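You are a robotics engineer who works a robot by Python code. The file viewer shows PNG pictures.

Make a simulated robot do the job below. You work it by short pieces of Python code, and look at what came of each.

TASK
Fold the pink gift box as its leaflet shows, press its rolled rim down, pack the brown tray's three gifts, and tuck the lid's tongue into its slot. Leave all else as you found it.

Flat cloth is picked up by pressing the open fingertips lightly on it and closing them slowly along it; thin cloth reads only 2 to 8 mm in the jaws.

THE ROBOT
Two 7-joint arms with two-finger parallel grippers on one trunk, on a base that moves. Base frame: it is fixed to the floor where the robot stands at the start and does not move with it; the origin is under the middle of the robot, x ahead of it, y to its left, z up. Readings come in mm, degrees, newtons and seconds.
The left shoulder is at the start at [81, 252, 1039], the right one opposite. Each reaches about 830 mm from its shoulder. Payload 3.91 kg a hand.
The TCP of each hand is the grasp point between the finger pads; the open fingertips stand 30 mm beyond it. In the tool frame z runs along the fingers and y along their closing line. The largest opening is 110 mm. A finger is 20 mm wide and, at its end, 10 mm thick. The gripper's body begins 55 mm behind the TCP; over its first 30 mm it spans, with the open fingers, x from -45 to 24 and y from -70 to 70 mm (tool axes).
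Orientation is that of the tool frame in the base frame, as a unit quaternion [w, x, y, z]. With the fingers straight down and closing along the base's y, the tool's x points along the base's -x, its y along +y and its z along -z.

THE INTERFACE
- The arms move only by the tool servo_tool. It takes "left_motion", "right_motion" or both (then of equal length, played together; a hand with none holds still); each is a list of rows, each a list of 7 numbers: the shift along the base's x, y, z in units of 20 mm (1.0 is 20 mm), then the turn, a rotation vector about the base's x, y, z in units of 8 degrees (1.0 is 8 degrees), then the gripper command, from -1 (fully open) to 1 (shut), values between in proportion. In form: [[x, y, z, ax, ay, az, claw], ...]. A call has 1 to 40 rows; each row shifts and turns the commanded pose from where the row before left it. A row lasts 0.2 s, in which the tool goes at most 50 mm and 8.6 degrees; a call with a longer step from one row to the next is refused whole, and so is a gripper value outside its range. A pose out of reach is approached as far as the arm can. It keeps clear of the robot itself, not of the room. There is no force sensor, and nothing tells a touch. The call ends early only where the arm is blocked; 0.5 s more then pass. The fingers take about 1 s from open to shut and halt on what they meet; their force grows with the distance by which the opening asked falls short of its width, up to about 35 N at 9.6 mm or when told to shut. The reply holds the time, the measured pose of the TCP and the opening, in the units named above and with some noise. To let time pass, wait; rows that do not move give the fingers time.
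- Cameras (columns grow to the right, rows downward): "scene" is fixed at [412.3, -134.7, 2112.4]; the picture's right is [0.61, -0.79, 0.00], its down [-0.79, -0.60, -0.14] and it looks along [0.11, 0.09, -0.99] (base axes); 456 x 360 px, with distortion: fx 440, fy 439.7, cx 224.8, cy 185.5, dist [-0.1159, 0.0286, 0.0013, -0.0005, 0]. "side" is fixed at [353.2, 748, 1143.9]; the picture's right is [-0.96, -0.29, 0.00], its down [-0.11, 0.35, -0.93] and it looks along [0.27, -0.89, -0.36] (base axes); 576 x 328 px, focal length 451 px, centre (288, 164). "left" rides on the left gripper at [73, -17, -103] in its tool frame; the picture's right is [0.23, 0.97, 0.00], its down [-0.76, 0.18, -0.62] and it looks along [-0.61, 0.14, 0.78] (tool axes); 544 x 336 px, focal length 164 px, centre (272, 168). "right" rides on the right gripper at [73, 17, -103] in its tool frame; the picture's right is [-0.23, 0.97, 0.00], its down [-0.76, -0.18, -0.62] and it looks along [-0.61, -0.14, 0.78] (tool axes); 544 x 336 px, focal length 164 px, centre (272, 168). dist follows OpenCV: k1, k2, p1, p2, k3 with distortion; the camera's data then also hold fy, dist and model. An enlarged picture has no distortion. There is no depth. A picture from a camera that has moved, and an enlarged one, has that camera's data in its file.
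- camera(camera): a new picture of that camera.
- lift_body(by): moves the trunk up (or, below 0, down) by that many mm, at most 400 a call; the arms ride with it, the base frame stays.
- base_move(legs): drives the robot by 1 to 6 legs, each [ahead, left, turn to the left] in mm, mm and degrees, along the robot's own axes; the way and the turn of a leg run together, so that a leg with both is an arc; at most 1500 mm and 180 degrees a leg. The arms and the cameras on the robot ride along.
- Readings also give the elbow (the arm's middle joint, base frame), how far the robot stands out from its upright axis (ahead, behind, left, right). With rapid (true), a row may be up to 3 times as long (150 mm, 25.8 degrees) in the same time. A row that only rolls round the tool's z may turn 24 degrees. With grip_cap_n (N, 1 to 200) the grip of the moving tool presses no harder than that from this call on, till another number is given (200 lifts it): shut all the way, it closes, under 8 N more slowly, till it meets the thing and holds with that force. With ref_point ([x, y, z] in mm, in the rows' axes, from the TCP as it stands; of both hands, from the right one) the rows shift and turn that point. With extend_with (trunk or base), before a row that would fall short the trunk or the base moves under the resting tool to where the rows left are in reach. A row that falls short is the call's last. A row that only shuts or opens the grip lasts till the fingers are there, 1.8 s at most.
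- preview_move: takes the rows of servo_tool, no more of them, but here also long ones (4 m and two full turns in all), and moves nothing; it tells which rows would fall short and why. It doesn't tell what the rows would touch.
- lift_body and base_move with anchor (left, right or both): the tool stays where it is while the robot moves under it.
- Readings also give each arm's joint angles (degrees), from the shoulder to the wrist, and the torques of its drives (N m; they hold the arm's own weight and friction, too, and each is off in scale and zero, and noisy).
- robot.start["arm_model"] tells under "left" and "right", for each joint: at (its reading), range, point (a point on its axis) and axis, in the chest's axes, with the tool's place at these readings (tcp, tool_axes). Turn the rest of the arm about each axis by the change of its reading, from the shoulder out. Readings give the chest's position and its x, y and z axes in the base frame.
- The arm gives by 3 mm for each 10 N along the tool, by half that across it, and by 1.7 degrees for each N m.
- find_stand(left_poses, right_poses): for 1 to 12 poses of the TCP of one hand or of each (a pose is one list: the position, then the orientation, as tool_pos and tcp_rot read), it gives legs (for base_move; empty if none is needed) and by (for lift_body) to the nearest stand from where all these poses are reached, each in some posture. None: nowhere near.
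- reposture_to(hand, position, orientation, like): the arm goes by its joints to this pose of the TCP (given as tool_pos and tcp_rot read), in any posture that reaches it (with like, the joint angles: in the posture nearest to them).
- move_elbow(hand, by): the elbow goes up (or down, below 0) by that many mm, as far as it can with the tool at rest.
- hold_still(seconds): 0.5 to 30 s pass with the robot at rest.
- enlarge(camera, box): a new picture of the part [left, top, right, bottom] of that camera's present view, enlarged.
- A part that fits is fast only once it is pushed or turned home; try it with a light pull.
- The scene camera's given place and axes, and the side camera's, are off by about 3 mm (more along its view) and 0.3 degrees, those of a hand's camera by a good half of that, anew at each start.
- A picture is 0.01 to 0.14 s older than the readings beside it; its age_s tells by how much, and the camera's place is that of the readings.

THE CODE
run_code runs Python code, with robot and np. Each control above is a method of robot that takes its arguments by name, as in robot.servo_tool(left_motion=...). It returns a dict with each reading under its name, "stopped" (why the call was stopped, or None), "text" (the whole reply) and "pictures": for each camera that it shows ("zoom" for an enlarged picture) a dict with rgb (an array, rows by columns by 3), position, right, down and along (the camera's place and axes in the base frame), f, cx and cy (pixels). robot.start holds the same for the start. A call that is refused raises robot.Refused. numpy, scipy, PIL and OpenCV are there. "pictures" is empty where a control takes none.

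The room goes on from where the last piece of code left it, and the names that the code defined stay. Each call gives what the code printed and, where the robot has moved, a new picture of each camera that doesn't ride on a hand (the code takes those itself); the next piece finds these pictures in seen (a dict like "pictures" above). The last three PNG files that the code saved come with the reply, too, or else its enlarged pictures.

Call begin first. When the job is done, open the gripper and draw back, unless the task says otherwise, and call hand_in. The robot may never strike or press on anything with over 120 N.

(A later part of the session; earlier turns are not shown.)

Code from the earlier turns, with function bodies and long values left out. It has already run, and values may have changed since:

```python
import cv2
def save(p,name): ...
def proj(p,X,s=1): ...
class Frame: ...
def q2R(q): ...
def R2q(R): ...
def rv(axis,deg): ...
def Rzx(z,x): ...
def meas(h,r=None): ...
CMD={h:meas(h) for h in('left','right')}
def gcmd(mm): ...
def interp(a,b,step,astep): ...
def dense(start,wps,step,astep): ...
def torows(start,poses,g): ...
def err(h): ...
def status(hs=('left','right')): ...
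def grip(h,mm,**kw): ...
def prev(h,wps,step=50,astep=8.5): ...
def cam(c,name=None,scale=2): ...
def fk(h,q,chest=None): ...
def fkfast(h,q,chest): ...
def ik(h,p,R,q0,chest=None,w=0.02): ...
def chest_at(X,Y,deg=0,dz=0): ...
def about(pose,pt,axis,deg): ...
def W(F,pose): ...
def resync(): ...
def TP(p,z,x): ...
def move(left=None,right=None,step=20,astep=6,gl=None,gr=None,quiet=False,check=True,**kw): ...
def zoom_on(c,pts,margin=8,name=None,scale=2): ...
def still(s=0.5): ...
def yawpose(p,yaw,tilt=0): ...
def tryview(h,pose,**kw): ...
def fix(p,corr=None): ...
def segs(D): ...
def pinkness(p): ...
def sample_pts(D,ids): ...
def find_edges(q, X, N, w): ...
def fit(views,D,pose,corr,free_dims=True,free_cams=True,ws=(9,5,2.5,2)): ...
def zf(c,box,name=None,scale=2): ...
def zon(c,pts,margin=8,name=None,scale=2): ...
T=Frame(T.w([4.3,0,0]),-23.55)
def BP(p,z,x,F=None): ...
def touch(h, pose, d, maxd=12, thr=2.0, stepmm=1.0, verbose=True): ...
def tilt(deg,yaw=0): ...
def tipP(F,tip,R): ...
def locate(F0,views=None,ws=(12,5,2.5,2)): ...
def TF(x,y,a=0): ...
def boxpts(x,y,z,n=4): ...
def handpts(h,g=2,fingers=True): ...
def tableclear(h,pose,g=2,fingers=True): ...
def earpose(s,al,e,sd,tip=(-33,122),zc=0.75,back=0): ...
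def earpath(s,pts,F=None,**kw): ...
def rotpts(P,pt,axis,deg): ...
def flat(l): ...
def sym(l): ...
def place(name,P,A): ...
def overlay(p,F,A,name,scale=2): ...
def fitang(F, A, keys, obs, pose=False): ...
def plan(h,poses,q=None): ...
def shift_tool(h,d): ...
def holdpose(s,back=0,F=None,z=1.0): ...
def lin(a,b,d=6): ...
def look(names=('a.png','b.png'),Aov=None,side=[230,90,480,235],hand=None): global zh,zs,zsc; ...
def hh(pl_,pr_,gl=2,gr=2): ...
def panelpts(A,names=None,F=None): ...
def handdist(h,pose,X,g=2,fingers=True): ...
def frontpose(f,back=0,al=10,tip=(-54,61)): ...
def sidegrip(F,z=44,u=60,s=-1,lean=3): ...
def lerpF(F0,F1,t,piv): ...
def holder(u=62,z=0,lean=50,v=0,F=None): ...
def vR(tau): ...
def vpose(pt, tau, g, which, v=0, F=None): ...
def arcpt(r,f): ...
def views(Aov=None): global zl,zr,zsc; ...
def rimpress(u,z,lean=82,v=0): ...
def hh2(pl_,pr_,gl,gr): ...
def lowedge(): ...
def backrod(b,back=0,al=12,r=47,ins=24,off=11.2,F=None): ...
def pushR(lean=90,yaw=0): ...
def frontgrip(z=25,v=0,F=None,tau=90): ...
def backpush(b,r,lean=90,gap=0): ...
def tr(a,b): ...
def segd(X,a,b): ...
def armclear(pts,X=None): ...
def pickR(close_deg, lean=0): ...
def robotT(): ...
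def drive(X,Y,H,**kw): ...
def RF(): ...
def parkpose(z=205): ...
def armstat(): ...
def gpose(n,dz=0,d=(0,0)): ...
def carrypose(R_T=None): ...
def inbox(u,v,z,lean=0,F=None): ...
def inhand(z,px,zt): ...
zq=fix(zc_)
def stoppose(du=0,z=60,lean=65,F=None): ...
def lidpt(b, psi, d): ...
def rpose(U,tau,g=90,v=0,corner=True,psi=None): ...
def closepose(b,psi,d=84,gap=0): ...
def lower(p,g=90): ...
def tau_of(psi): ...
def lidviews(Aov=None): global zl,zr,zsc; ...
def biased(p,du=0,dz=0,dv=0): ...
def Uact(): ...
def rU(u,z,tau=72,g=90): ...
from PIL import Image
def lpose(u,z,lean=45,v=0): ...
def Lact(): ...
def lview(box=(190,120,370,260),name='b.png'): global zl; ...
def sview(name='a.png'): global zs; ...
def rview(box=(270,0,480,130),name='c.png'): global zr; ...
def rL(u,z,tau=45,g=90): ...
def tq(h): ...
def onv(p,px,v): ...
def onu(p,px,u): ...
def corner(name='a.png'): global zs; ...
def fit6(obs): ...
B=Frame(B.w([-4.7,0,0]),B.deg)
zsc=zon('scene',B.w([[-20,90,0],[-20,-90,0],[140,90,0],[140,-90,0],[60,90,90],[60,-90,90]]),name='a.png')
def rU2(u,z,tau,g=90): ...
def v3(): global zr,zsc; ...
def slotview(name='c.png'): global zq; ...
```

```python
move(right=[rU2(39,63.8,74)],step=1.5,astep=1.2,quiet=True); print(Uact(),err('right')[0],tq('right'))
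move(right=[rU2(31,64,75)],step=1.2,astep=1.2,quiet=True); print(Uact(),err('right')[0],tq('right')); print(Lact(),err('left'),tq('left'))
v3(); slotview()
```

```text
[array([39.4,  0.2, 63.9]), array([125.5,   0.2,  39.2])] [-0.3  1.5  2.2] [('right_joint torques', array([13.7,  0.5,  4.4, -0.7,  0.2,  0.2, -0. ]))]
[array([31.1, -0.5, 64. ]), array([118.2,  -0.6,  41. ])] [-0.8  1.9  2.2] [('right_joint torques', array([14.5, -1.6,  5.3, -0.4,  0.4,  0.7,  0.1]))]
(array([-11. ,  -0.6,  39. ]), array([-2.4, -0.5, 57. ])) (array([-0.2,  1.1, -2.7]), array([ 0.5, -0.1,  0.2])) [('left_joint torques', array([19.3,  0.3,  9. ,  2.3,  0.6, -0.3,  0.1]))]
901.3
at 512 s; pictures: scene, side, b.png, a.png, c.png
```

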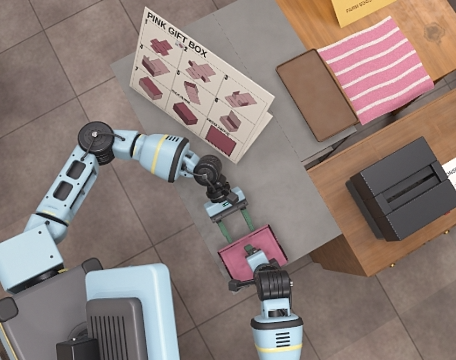

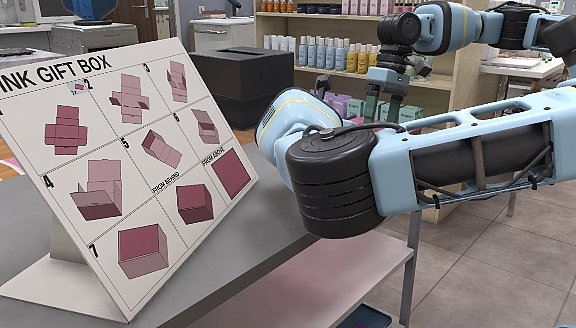

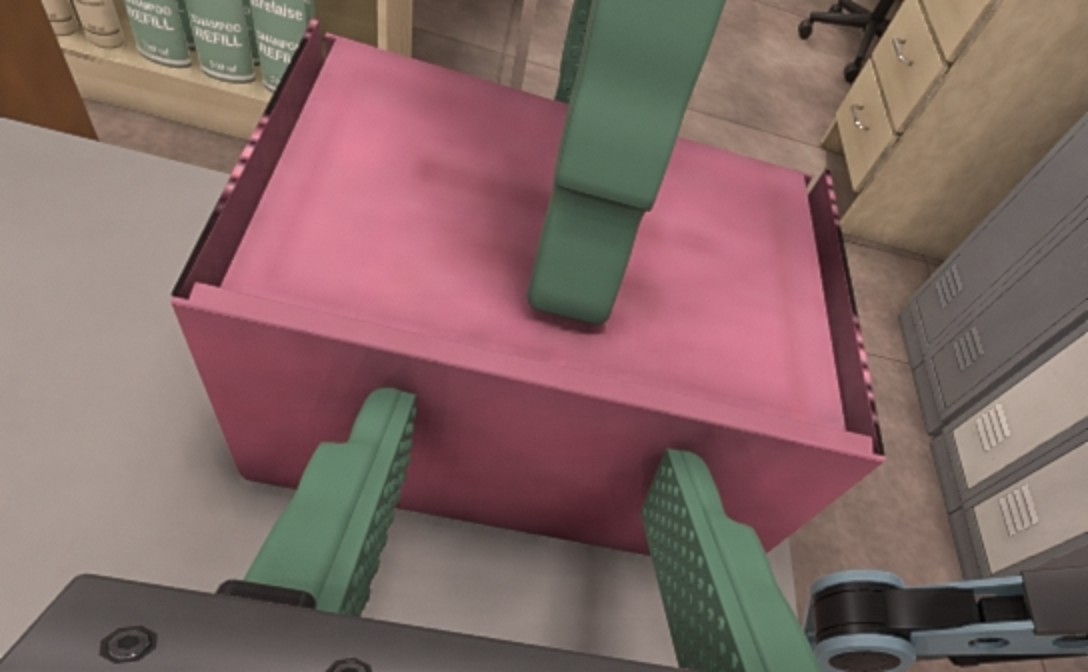

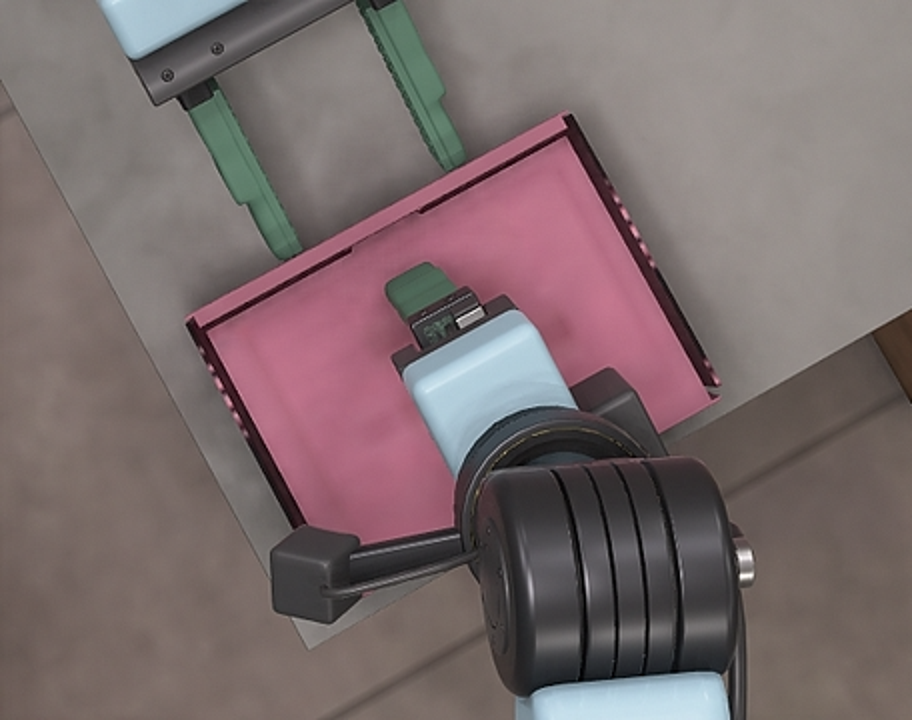

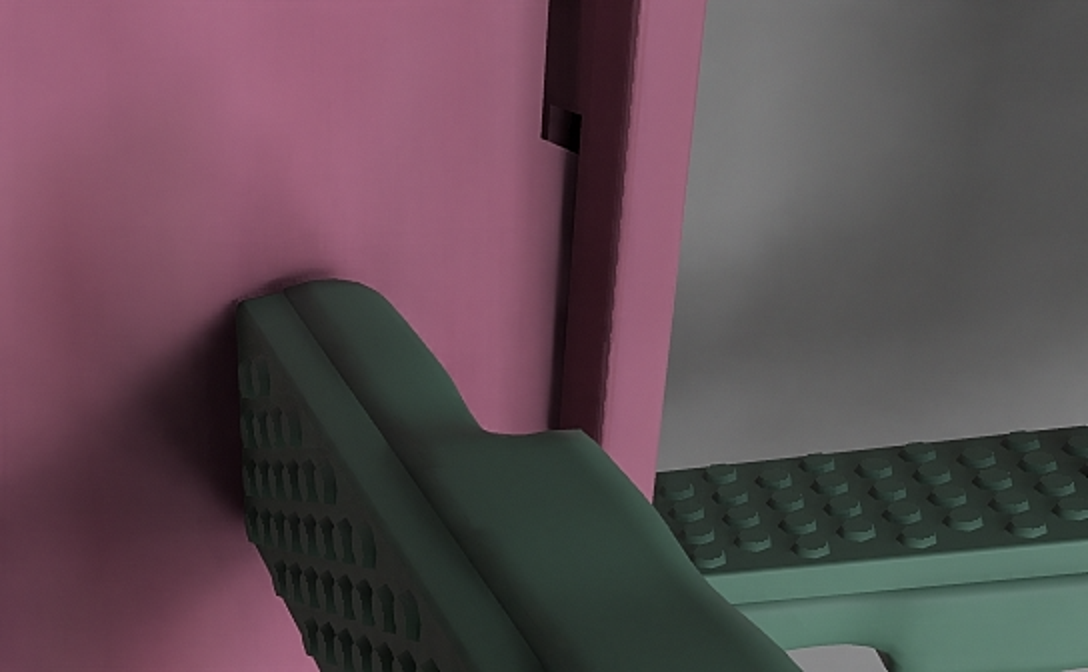

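```python
move(right=[rU2(25,64.5,75)],step=1.0,astep=1.2,quiet=True); print(Uact(),err('right')[0],tq('right')); print(Lact(),err('left'),tq('left'))
v3(); slotview()
```

```text
[array([25.8,  0.2, 64.1]), array([113.9,   0.1,  41.9])] [-0.5  0.8  2.3] [('right_joint torques', array([14.4, -4.8,  6.2,  0.4,  0.9,  1.4,  0.1]))]
(array([-14.9,   0.2,  40. ]), array([-6.2,  0.3, 58. ])) (array([ 2.2,  4.2, -1.6]), array([ 0.7, -0.2, -0. ])) [('left_joint torques', array([19.1, -2.4,  9.3,  3.9,  1. , -0.6,  0. ]))]
886.8
at 514 s; pictures: scene, side, b.png, a.png, c.png
```

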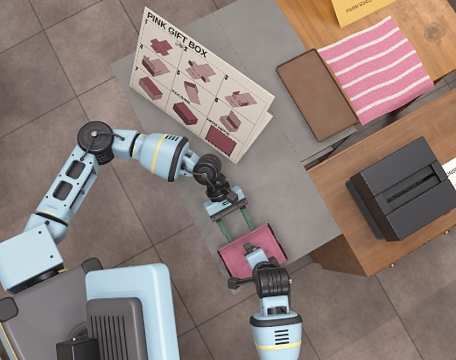

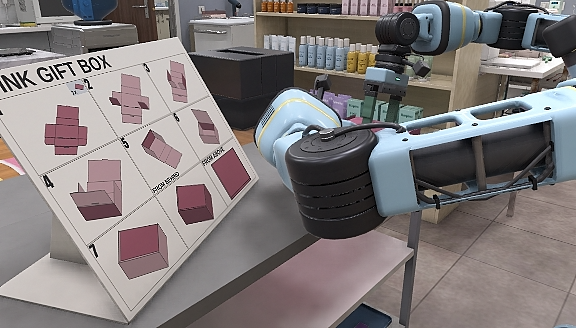

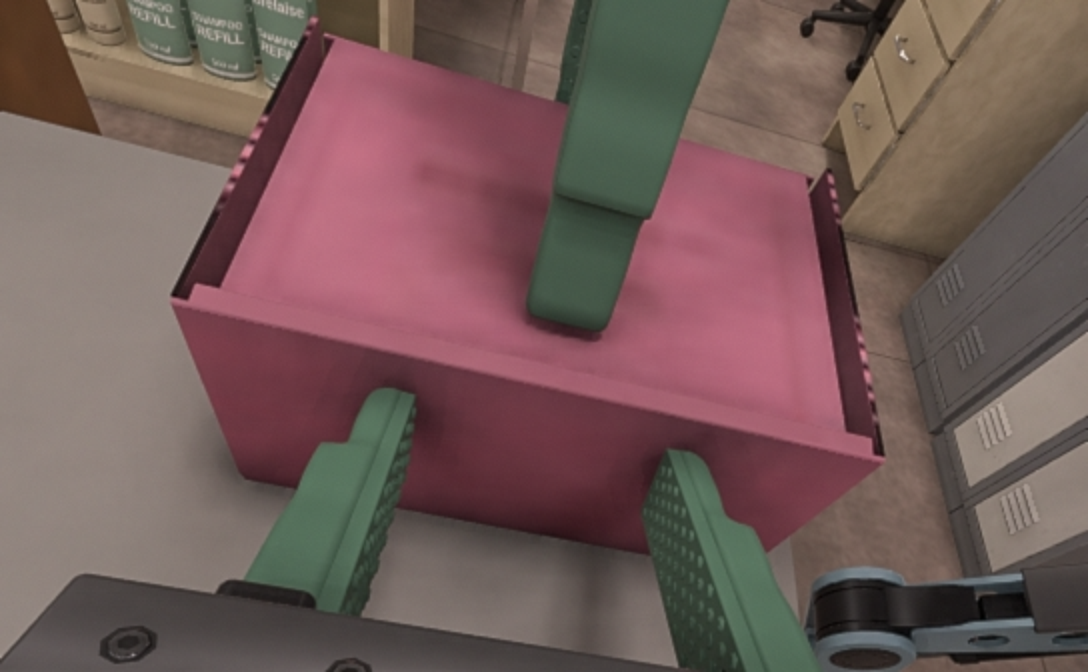

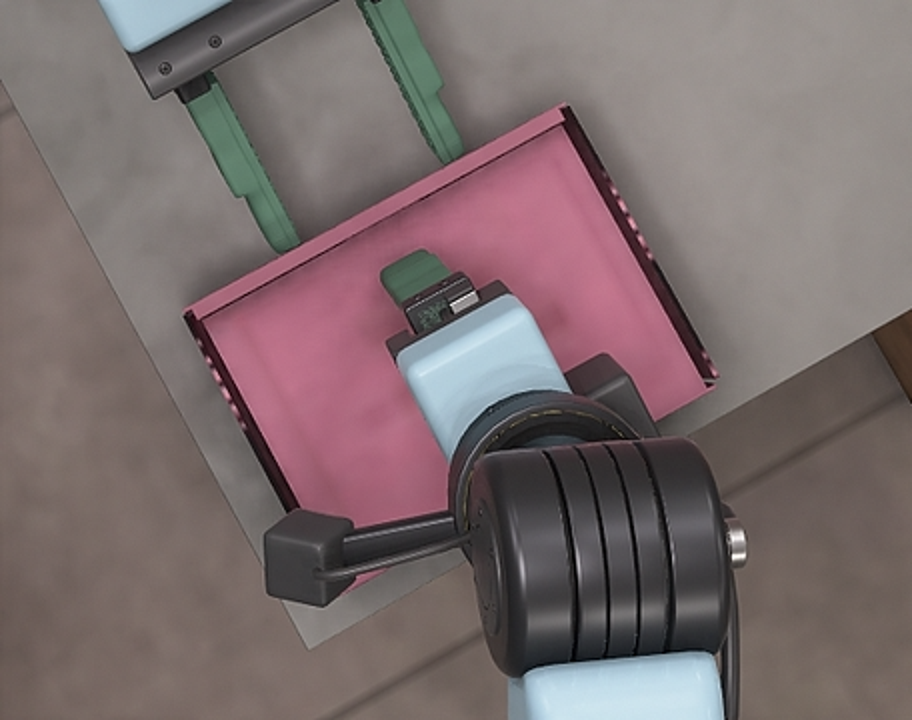

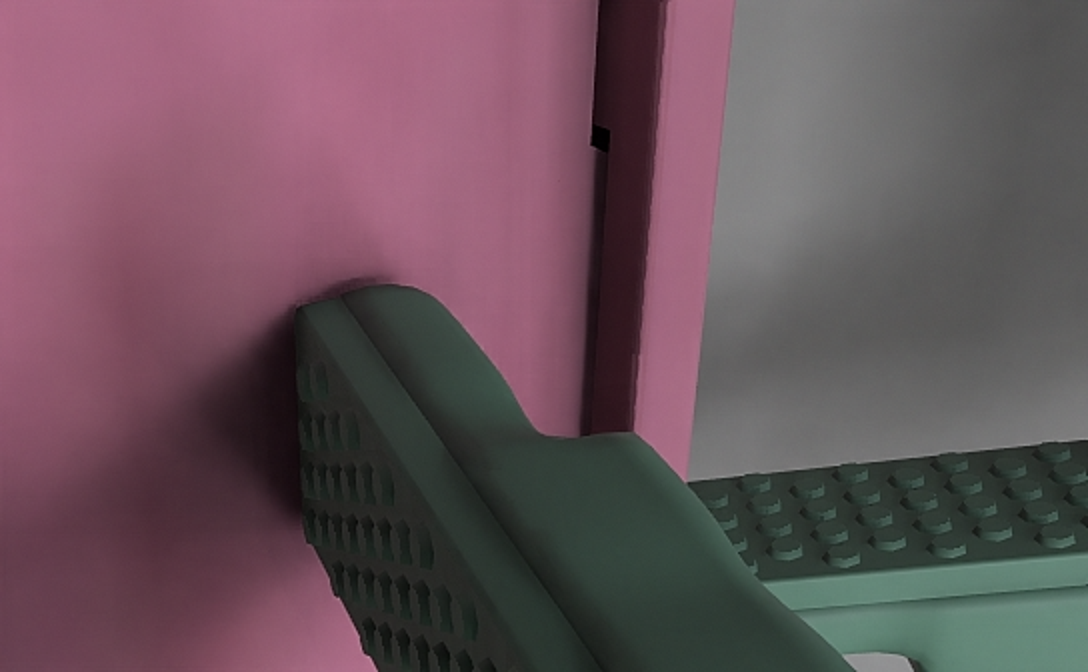

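```python
move(right=[rU2(21.5,64.7,75)],step=1.0,astep=1.2,quiet=True); print(Uact(),err('right')[0],tq('right')); print(Lact(),err('left'),tq('left'))
v3(); slotview()
```

```text
[array([24.3,  0.5, 63.7]), array([112.7,   0.2,  41.5])] [-1.2 -1.2  1.7] [('right_joint torques', array([14.1, -5.6,  6.2,  0.6,  0.9,  1.7,  0.1]))]
(array([-15.4,   2.1,  40. ]), array([-6.9,  2.1, 58.1])) (array([ 4.1,  4.2, -1.8]), array([ 0.1, -0.1,  0.2])) [('left_joint torques', array([19.6, -4.3,  9.8,  4.5,  1.1, -0.5, -0. ]))]
886.8
at 515 s; pictures: scene, side, b.png, a.png, c.png
```

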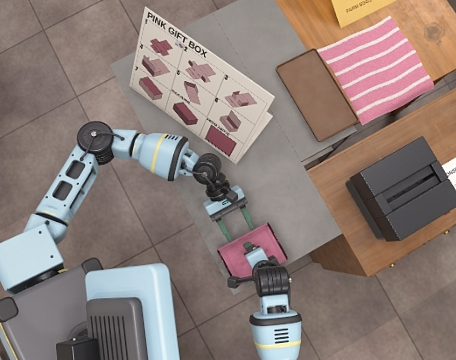

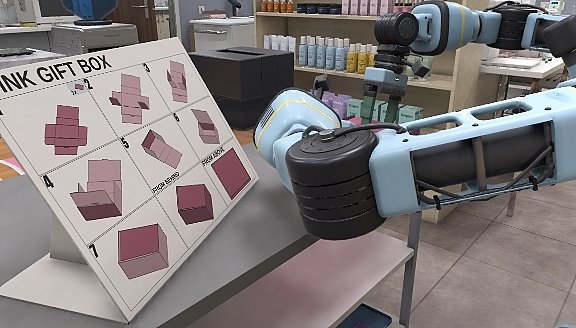

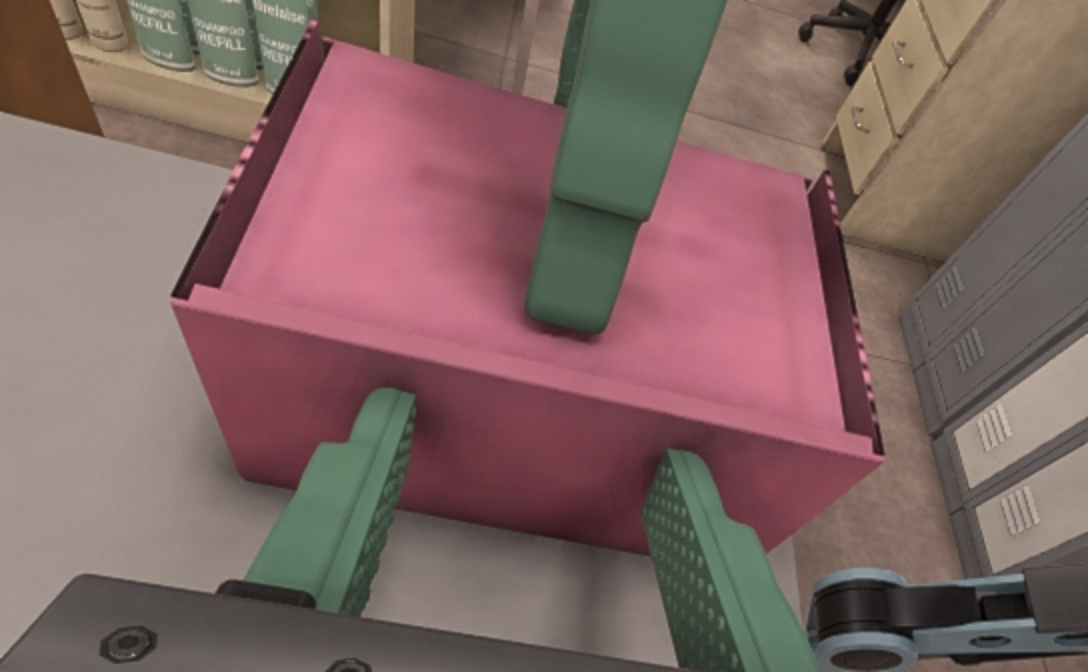

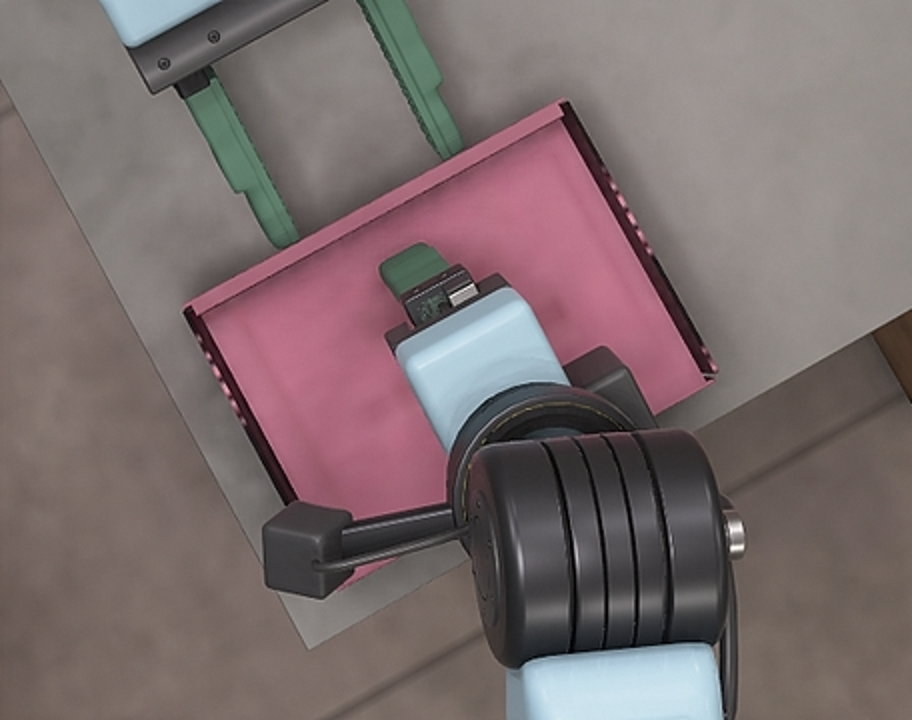

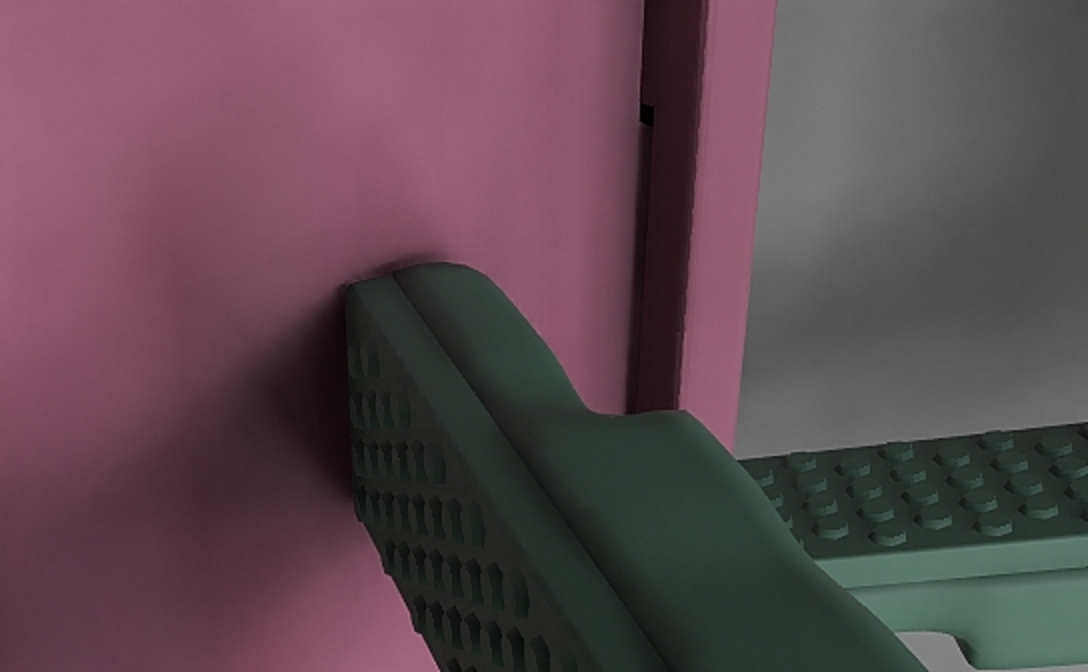

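```python
t=np.radians(75); Lc=(21.5+90*np.sin(t),64.7-90*np.cos(t)); print(Lc)
def rL2(u,z,tau): return biased(rL(u,z,tau),1.5,-2,1)
move(right=[rL2(Lc[0]+2,Lc[1],69)],step=1.5,astep=1.5,quiet=True); print(Uact())
move(left=[stoppose(-14,60)],step=2,quiet=True); print(Lact(),Uact())
move(right=[rL2(Lc[0]+9,Lc[1],69)],step=1.5,astep=1.5,quiet=True); print(Uact())
still(2)
v3(); slotview()
```

```text
(np.float64(108.43332436601615), np.float64(41.40628594077314))
[array([29.2, -0.5, 72.4]), array([114.5,  -0.7,  41.6])]
(array([-25.6,   0.9,  41. ]), array([-17.2,   0.9,  59.2])) [array([26. , -0.7, 73.7]), array([110. ,  -0.6,  42.1])]
[array([32.7, -1.1, 73.8]), array([116.6,  -1. ,  42.2])]
964.6
at 522 s; pictures: scene, side, b.png, a.png, c.png
```

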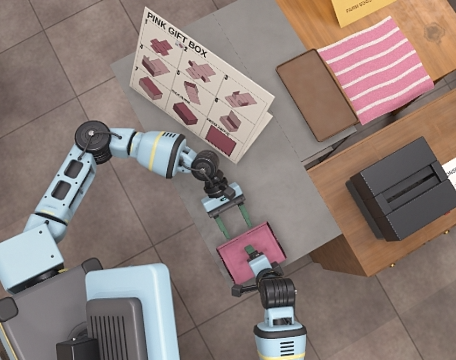

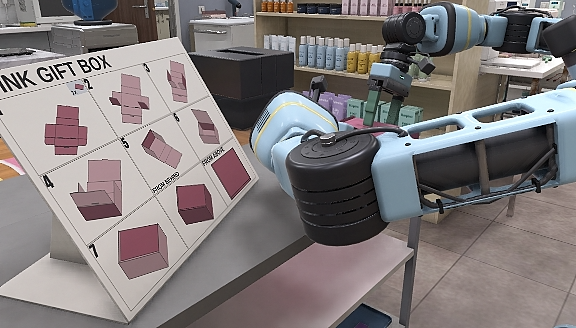

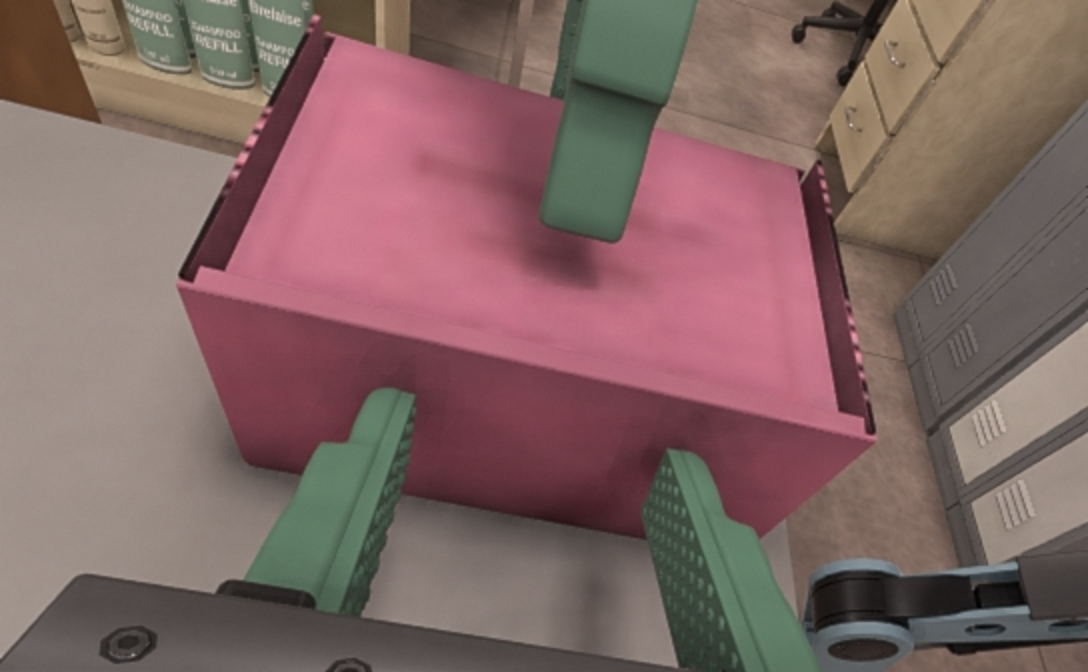

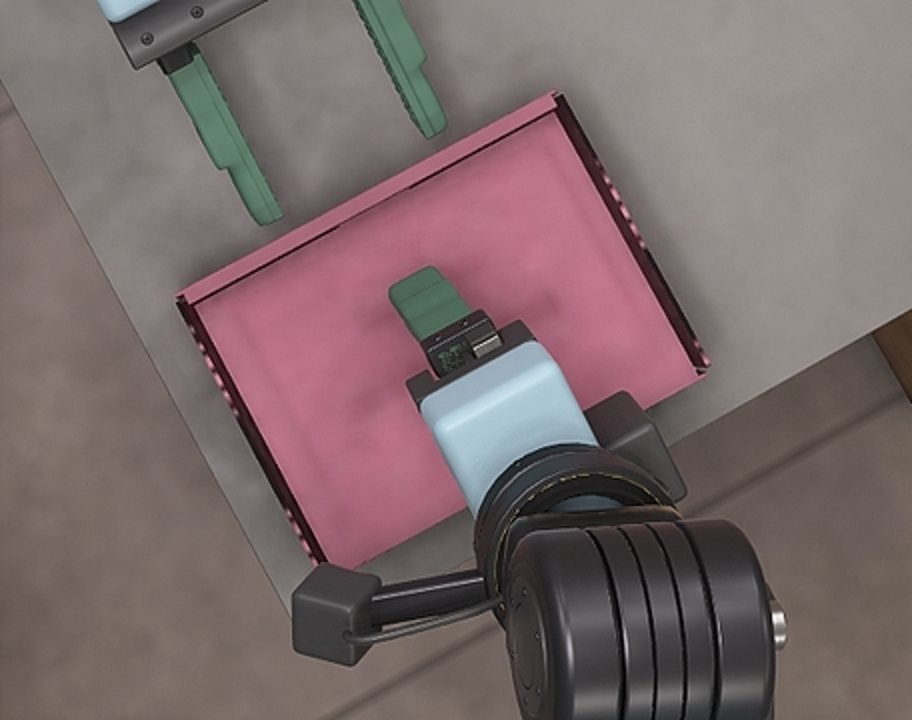

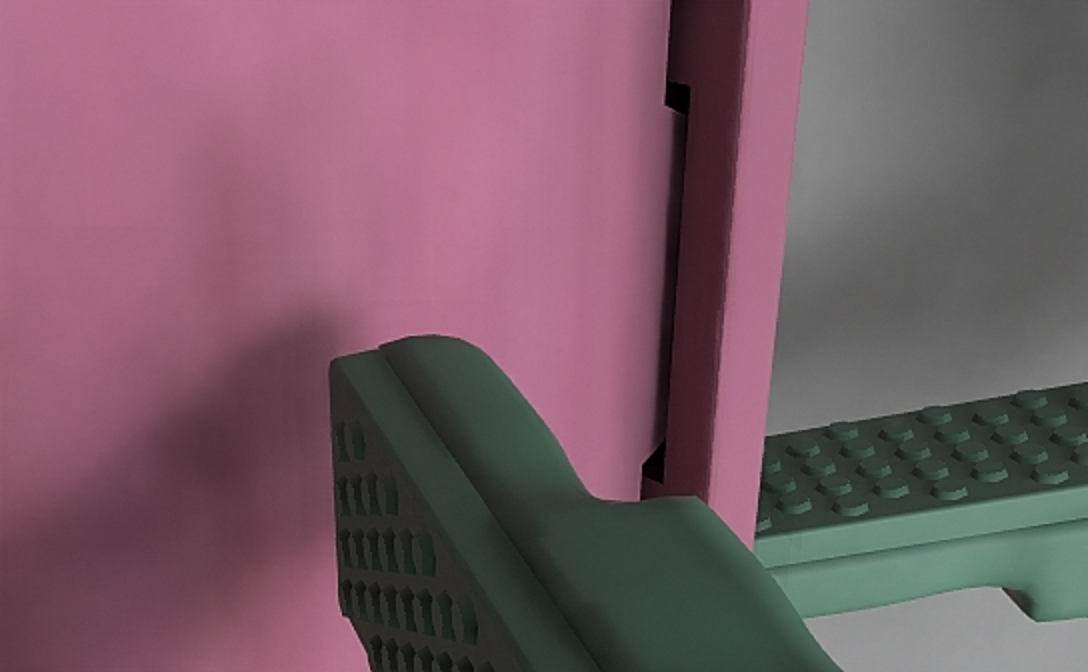

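```python
z0=zq; s0=zsc
still(20)
v3(); slotview()
print(np.abs(zq['rgb'].astype(float)-z0['rgb']).mean())
```

```text
964.6
6.842418738328665
at 542 s; pictures: scene, side, b.png, a.png, c.png
```

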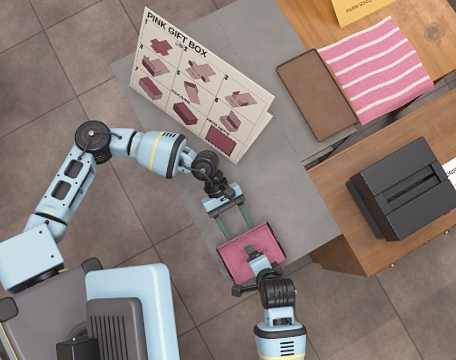

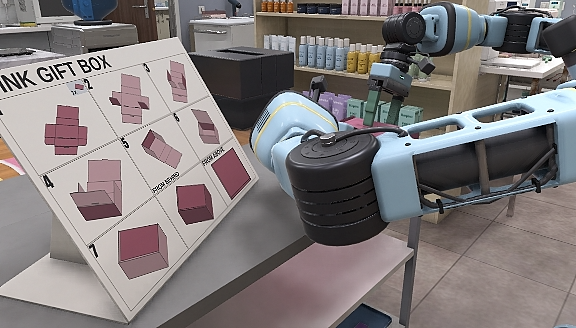

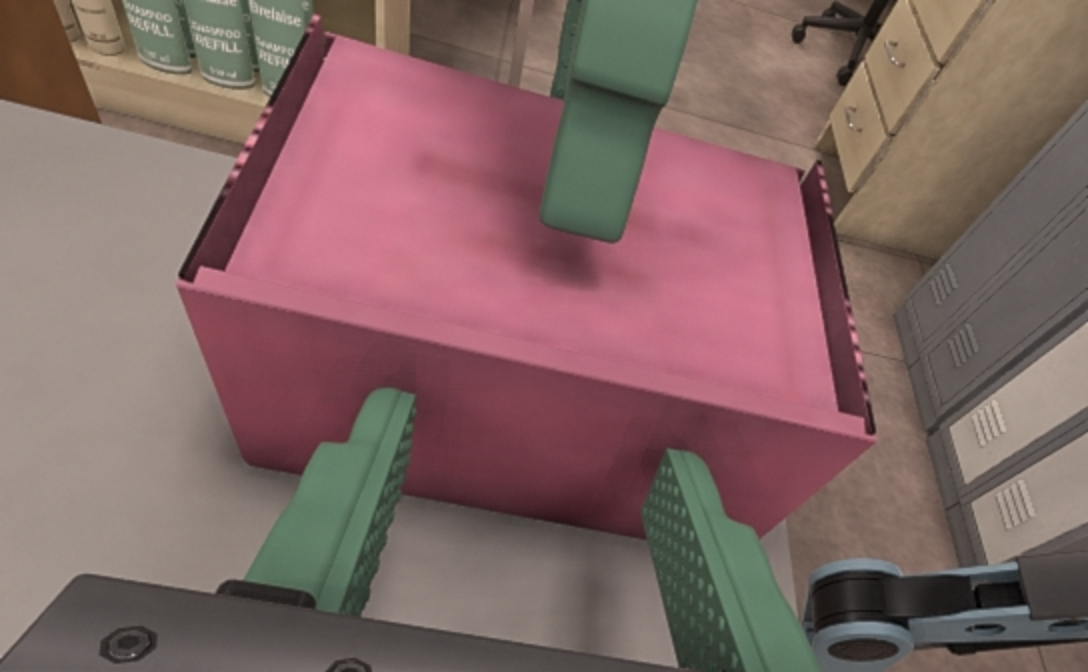

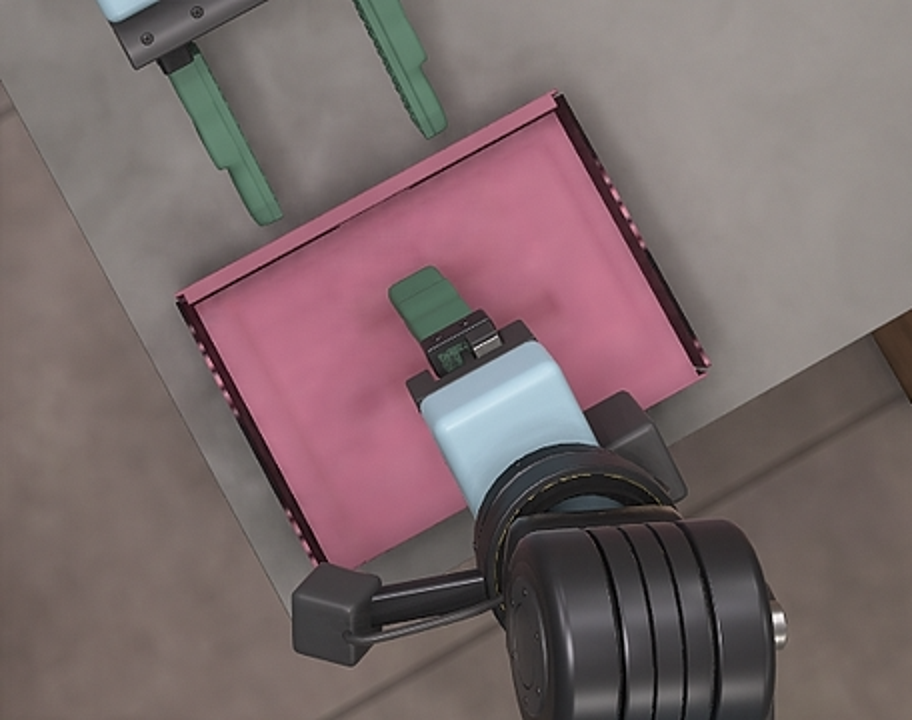

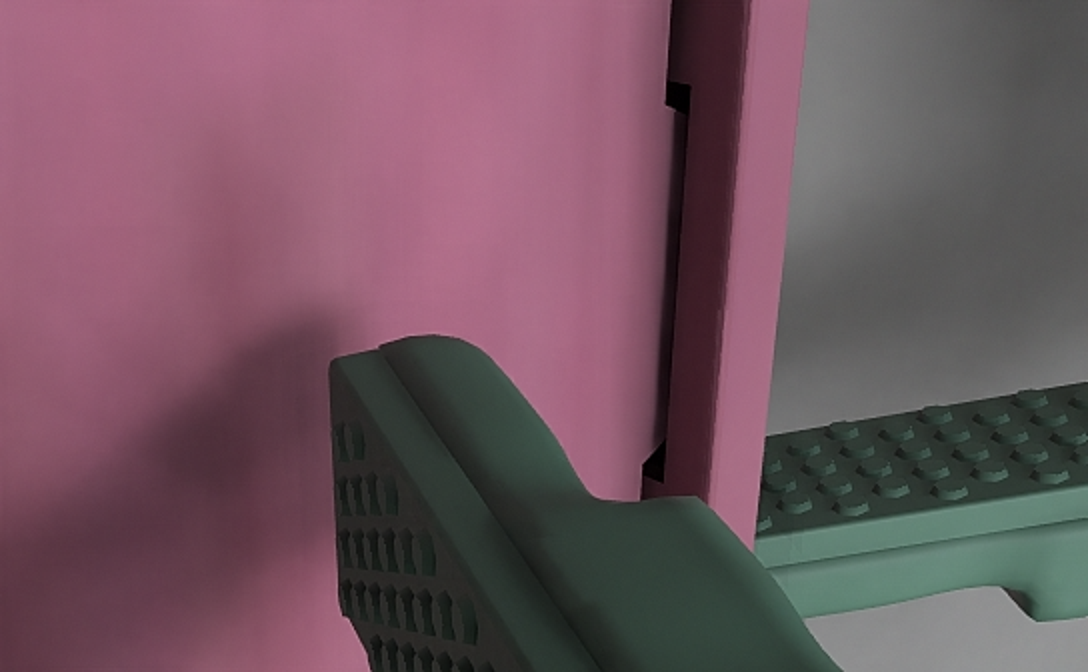

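```python
def shT(p,d): return (p[0]+T.R@np.array(d,float),p[1])
r0=CMD['right']; l0=CMD['left']
r1=shT(r0,[0,-15,10]); r2=shT(r0,[0,-25,80]); r3=shT(r0,[-60,-60,130])
l1=shT(l0,[0,8,5]); l2=shT(l0,[-10,10,80]); l3=shT(l0,[-90,20,130])
move(right=[r1,r2],left=[l1,l2],step=10)
move(right=[r3],left=[l3],step=15,gl=110,gr=110)
grip('left',110); grip('right',110)
still(1)
zsc=zon('scene',B.w([[-30,90,0],[-30,-90,0],[140,90,0],[140,-90,0],[60,90,90],[60,-90,90]]),name='a.png')
zl=zf('left',[70,0,470,247],'b.png'); zr=zf('right',[120,0,520,247],'c.png')
```

```text
left T-pos [ 92.1  13.2 142. ] err(T) [-0.2  1.1 -1.6] rot [-0.2 -0.1 -0.2] open 60.0 q [111.  48. -76.  97. -46.  52. -60.]
right T-pos [  98.7 -156.8  165.1] err(T) [-2.9  2.1  1.6] rot [-0.4  0.2  0.1] open 89.7 q [132.  29. -84.  90. 107. -82.  63.]
left T-pos [ 13.4  22.3 192. ] err(T) [ 1.1  0.3 -1.6] rot [-0.1 -0.3 -0.2] open 109.9 q [114.  58. -74. 116. -47.  48. -49.]
right T-pos [  40.5 -192.4  215.3] err(T) [-1.1  1.5  1.8] rot [-0.4  0.2  0.1] open 109.9 q [136.  38. -80. 103. 111. -85.  69.]
left opening 109.9
right opening 109.9
at 547 s; pictures: scene, side, a.png, b.png, c.png
```

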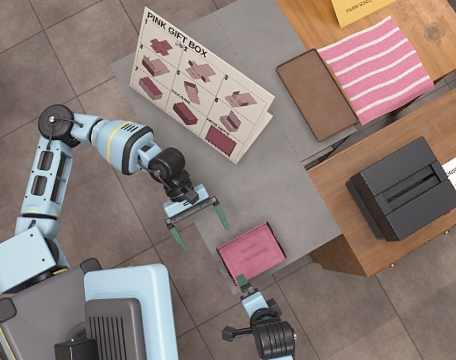

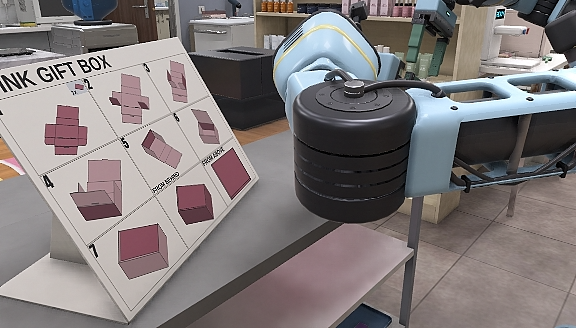

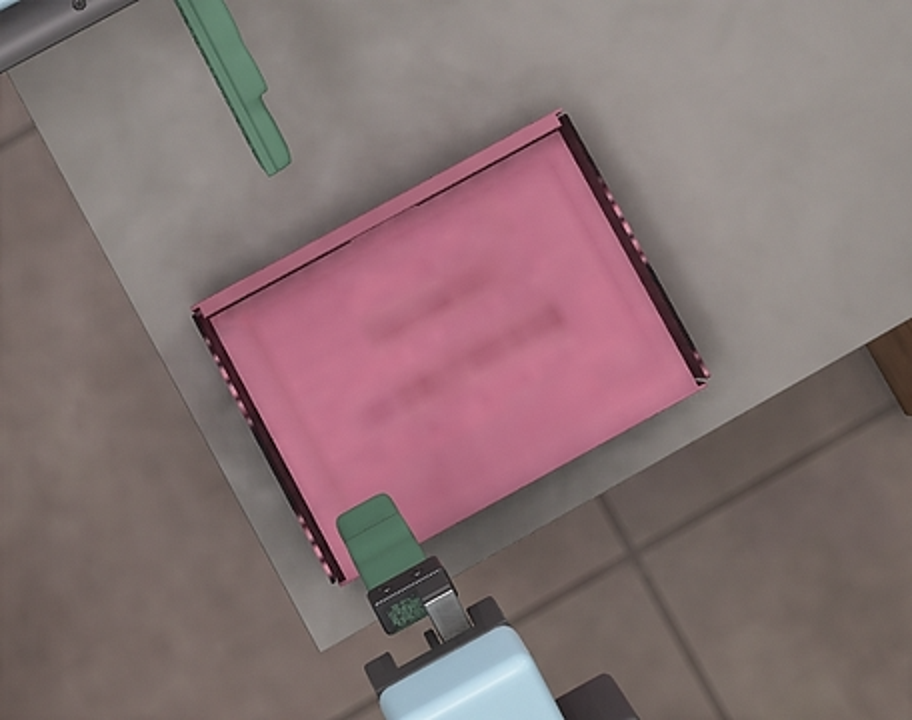

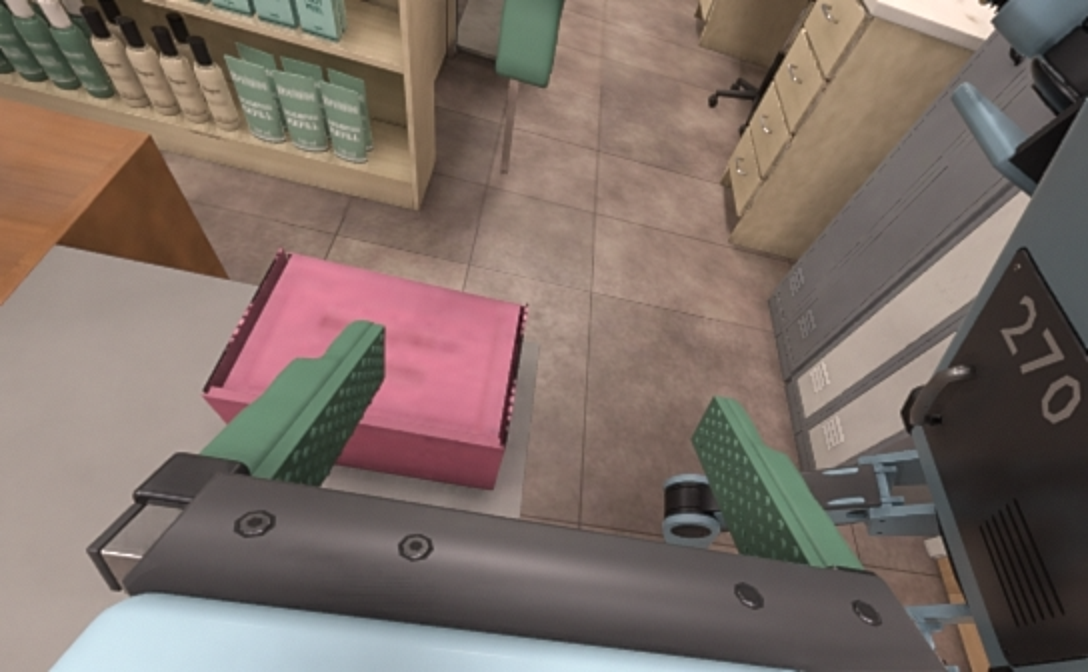

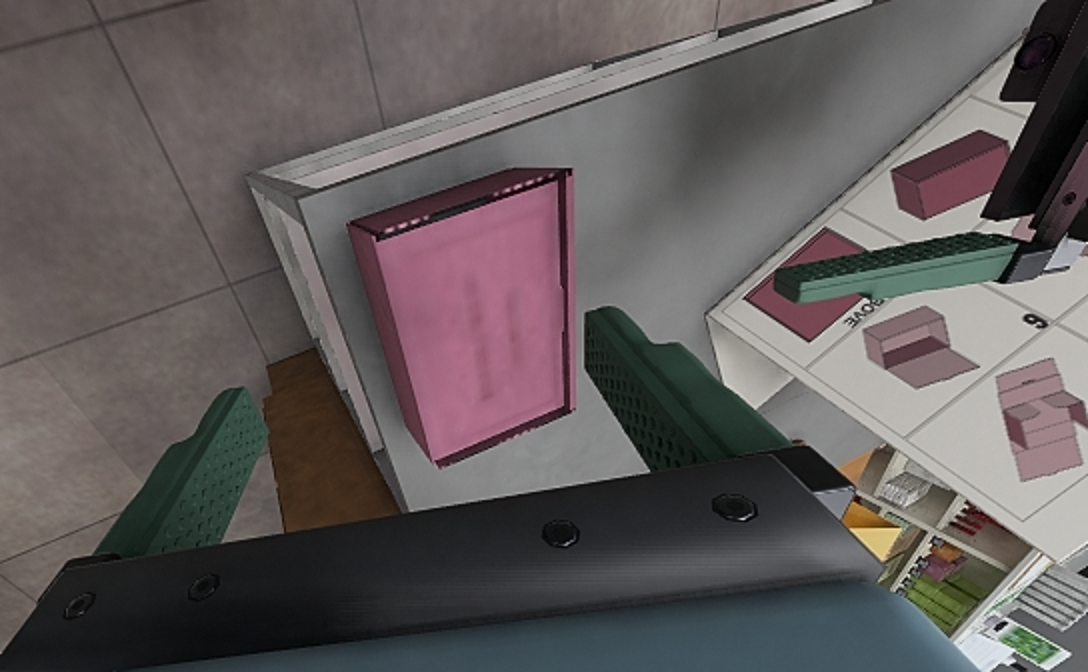

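```python
move(right=[shT(CMD['right'],[-50,-40,20])],left=[shT(CMD['left'],[-50,10,40])],step=15)
still(5)
a=np.array(Image.open('pics/000_scene.png').convert('RGB')); b=robot.camera(camera='scene')['pictures']['scene']['rgb']
save(cv2.resize(np.hstack([a,b]),None,fx=1.4,fy=1.4,interpolation=cv2.INTER_CUBIC),'a.png')
zsc=zon('scene',B.w([[-30,90,0],[-30,-90,0],[140,90,0],[140,-90,0],[60,90,90],[60,-90,90]]),name='b.png')
zr=zon('right',B.w([[-15,85,70],[-15,-85,70],[110,85,70],[110,-85,70],[110,-85,0],[-15,-85,0]]),margin=3,name='c.png')
```

```text
left T-pos [-35.   33.1 231.7] err(T) [ 2.7  1.  -1.9] rot [-0.1 -0.2 -0.3] open 109.9 q [118.  64. -71. 125. -46.  48. -41.]
right T-pos [  -9.1 -230.8  236.4] err(T) [-0.8  3.2  2.9] rot [-0.4  0.1 -0. ] open 109.9 q [138.  47. -77. 113. 116. -88.  73.]
at 554 s; pictures: scene, side, a.png, b.png, c.png
```

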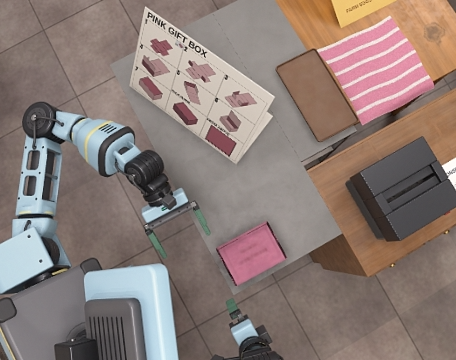

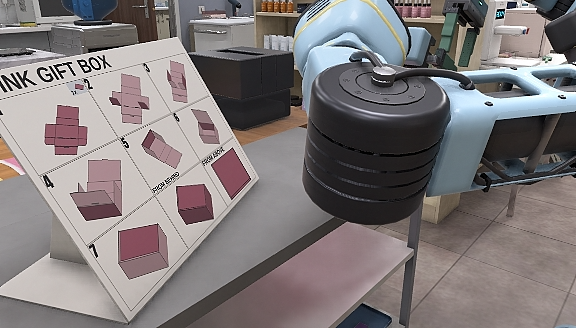

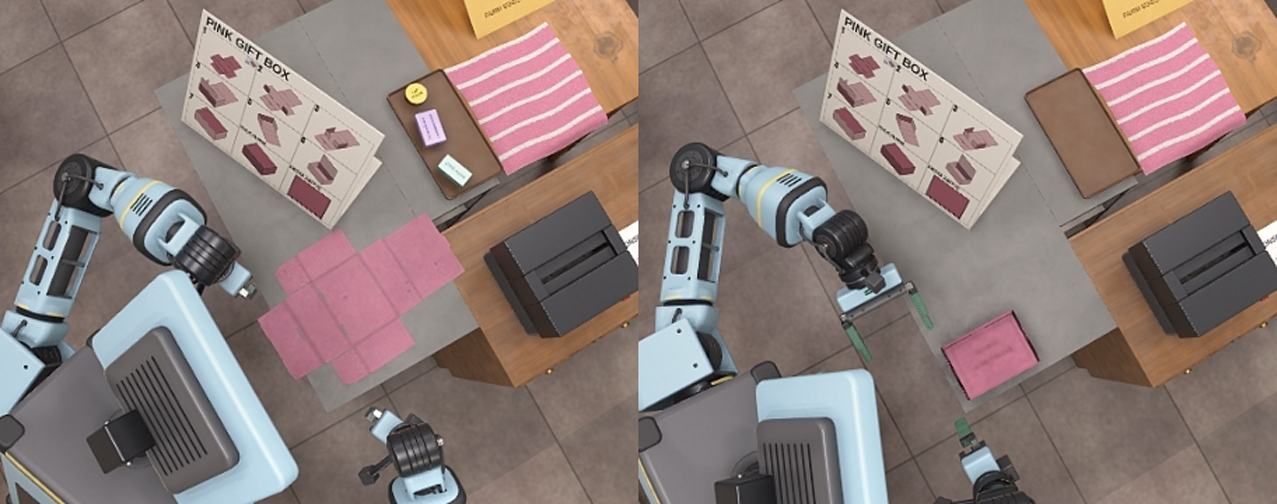

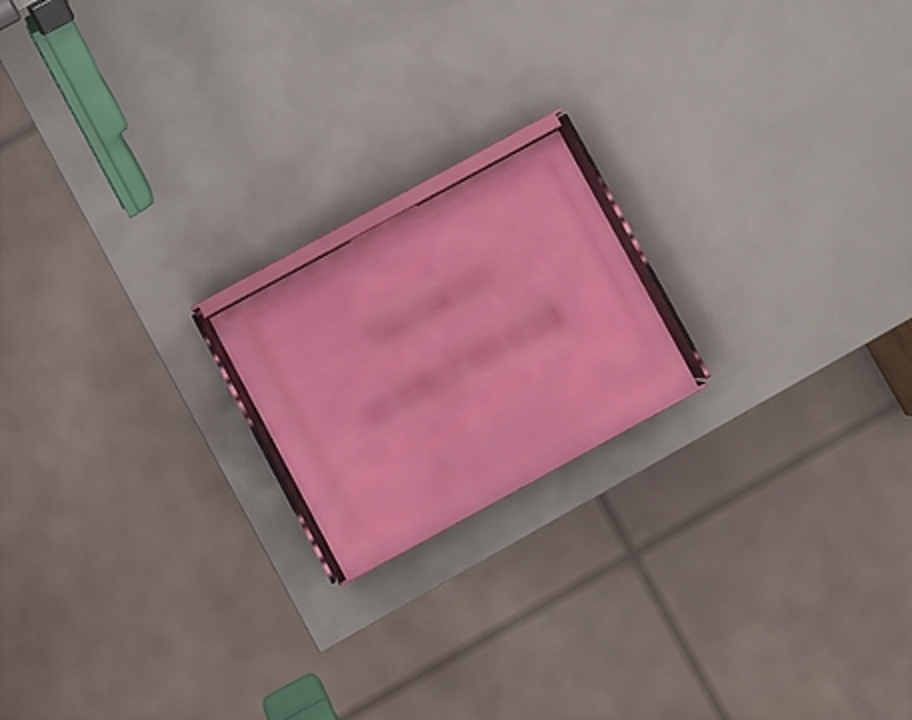

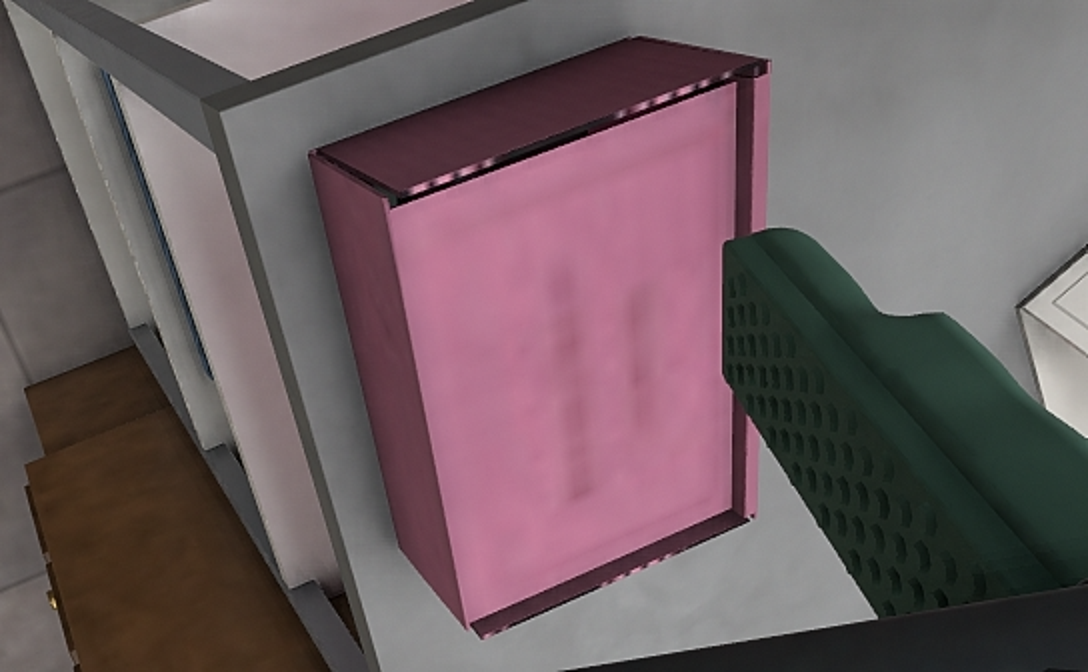

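Request:
hand_in()

```text
Handed in.
```

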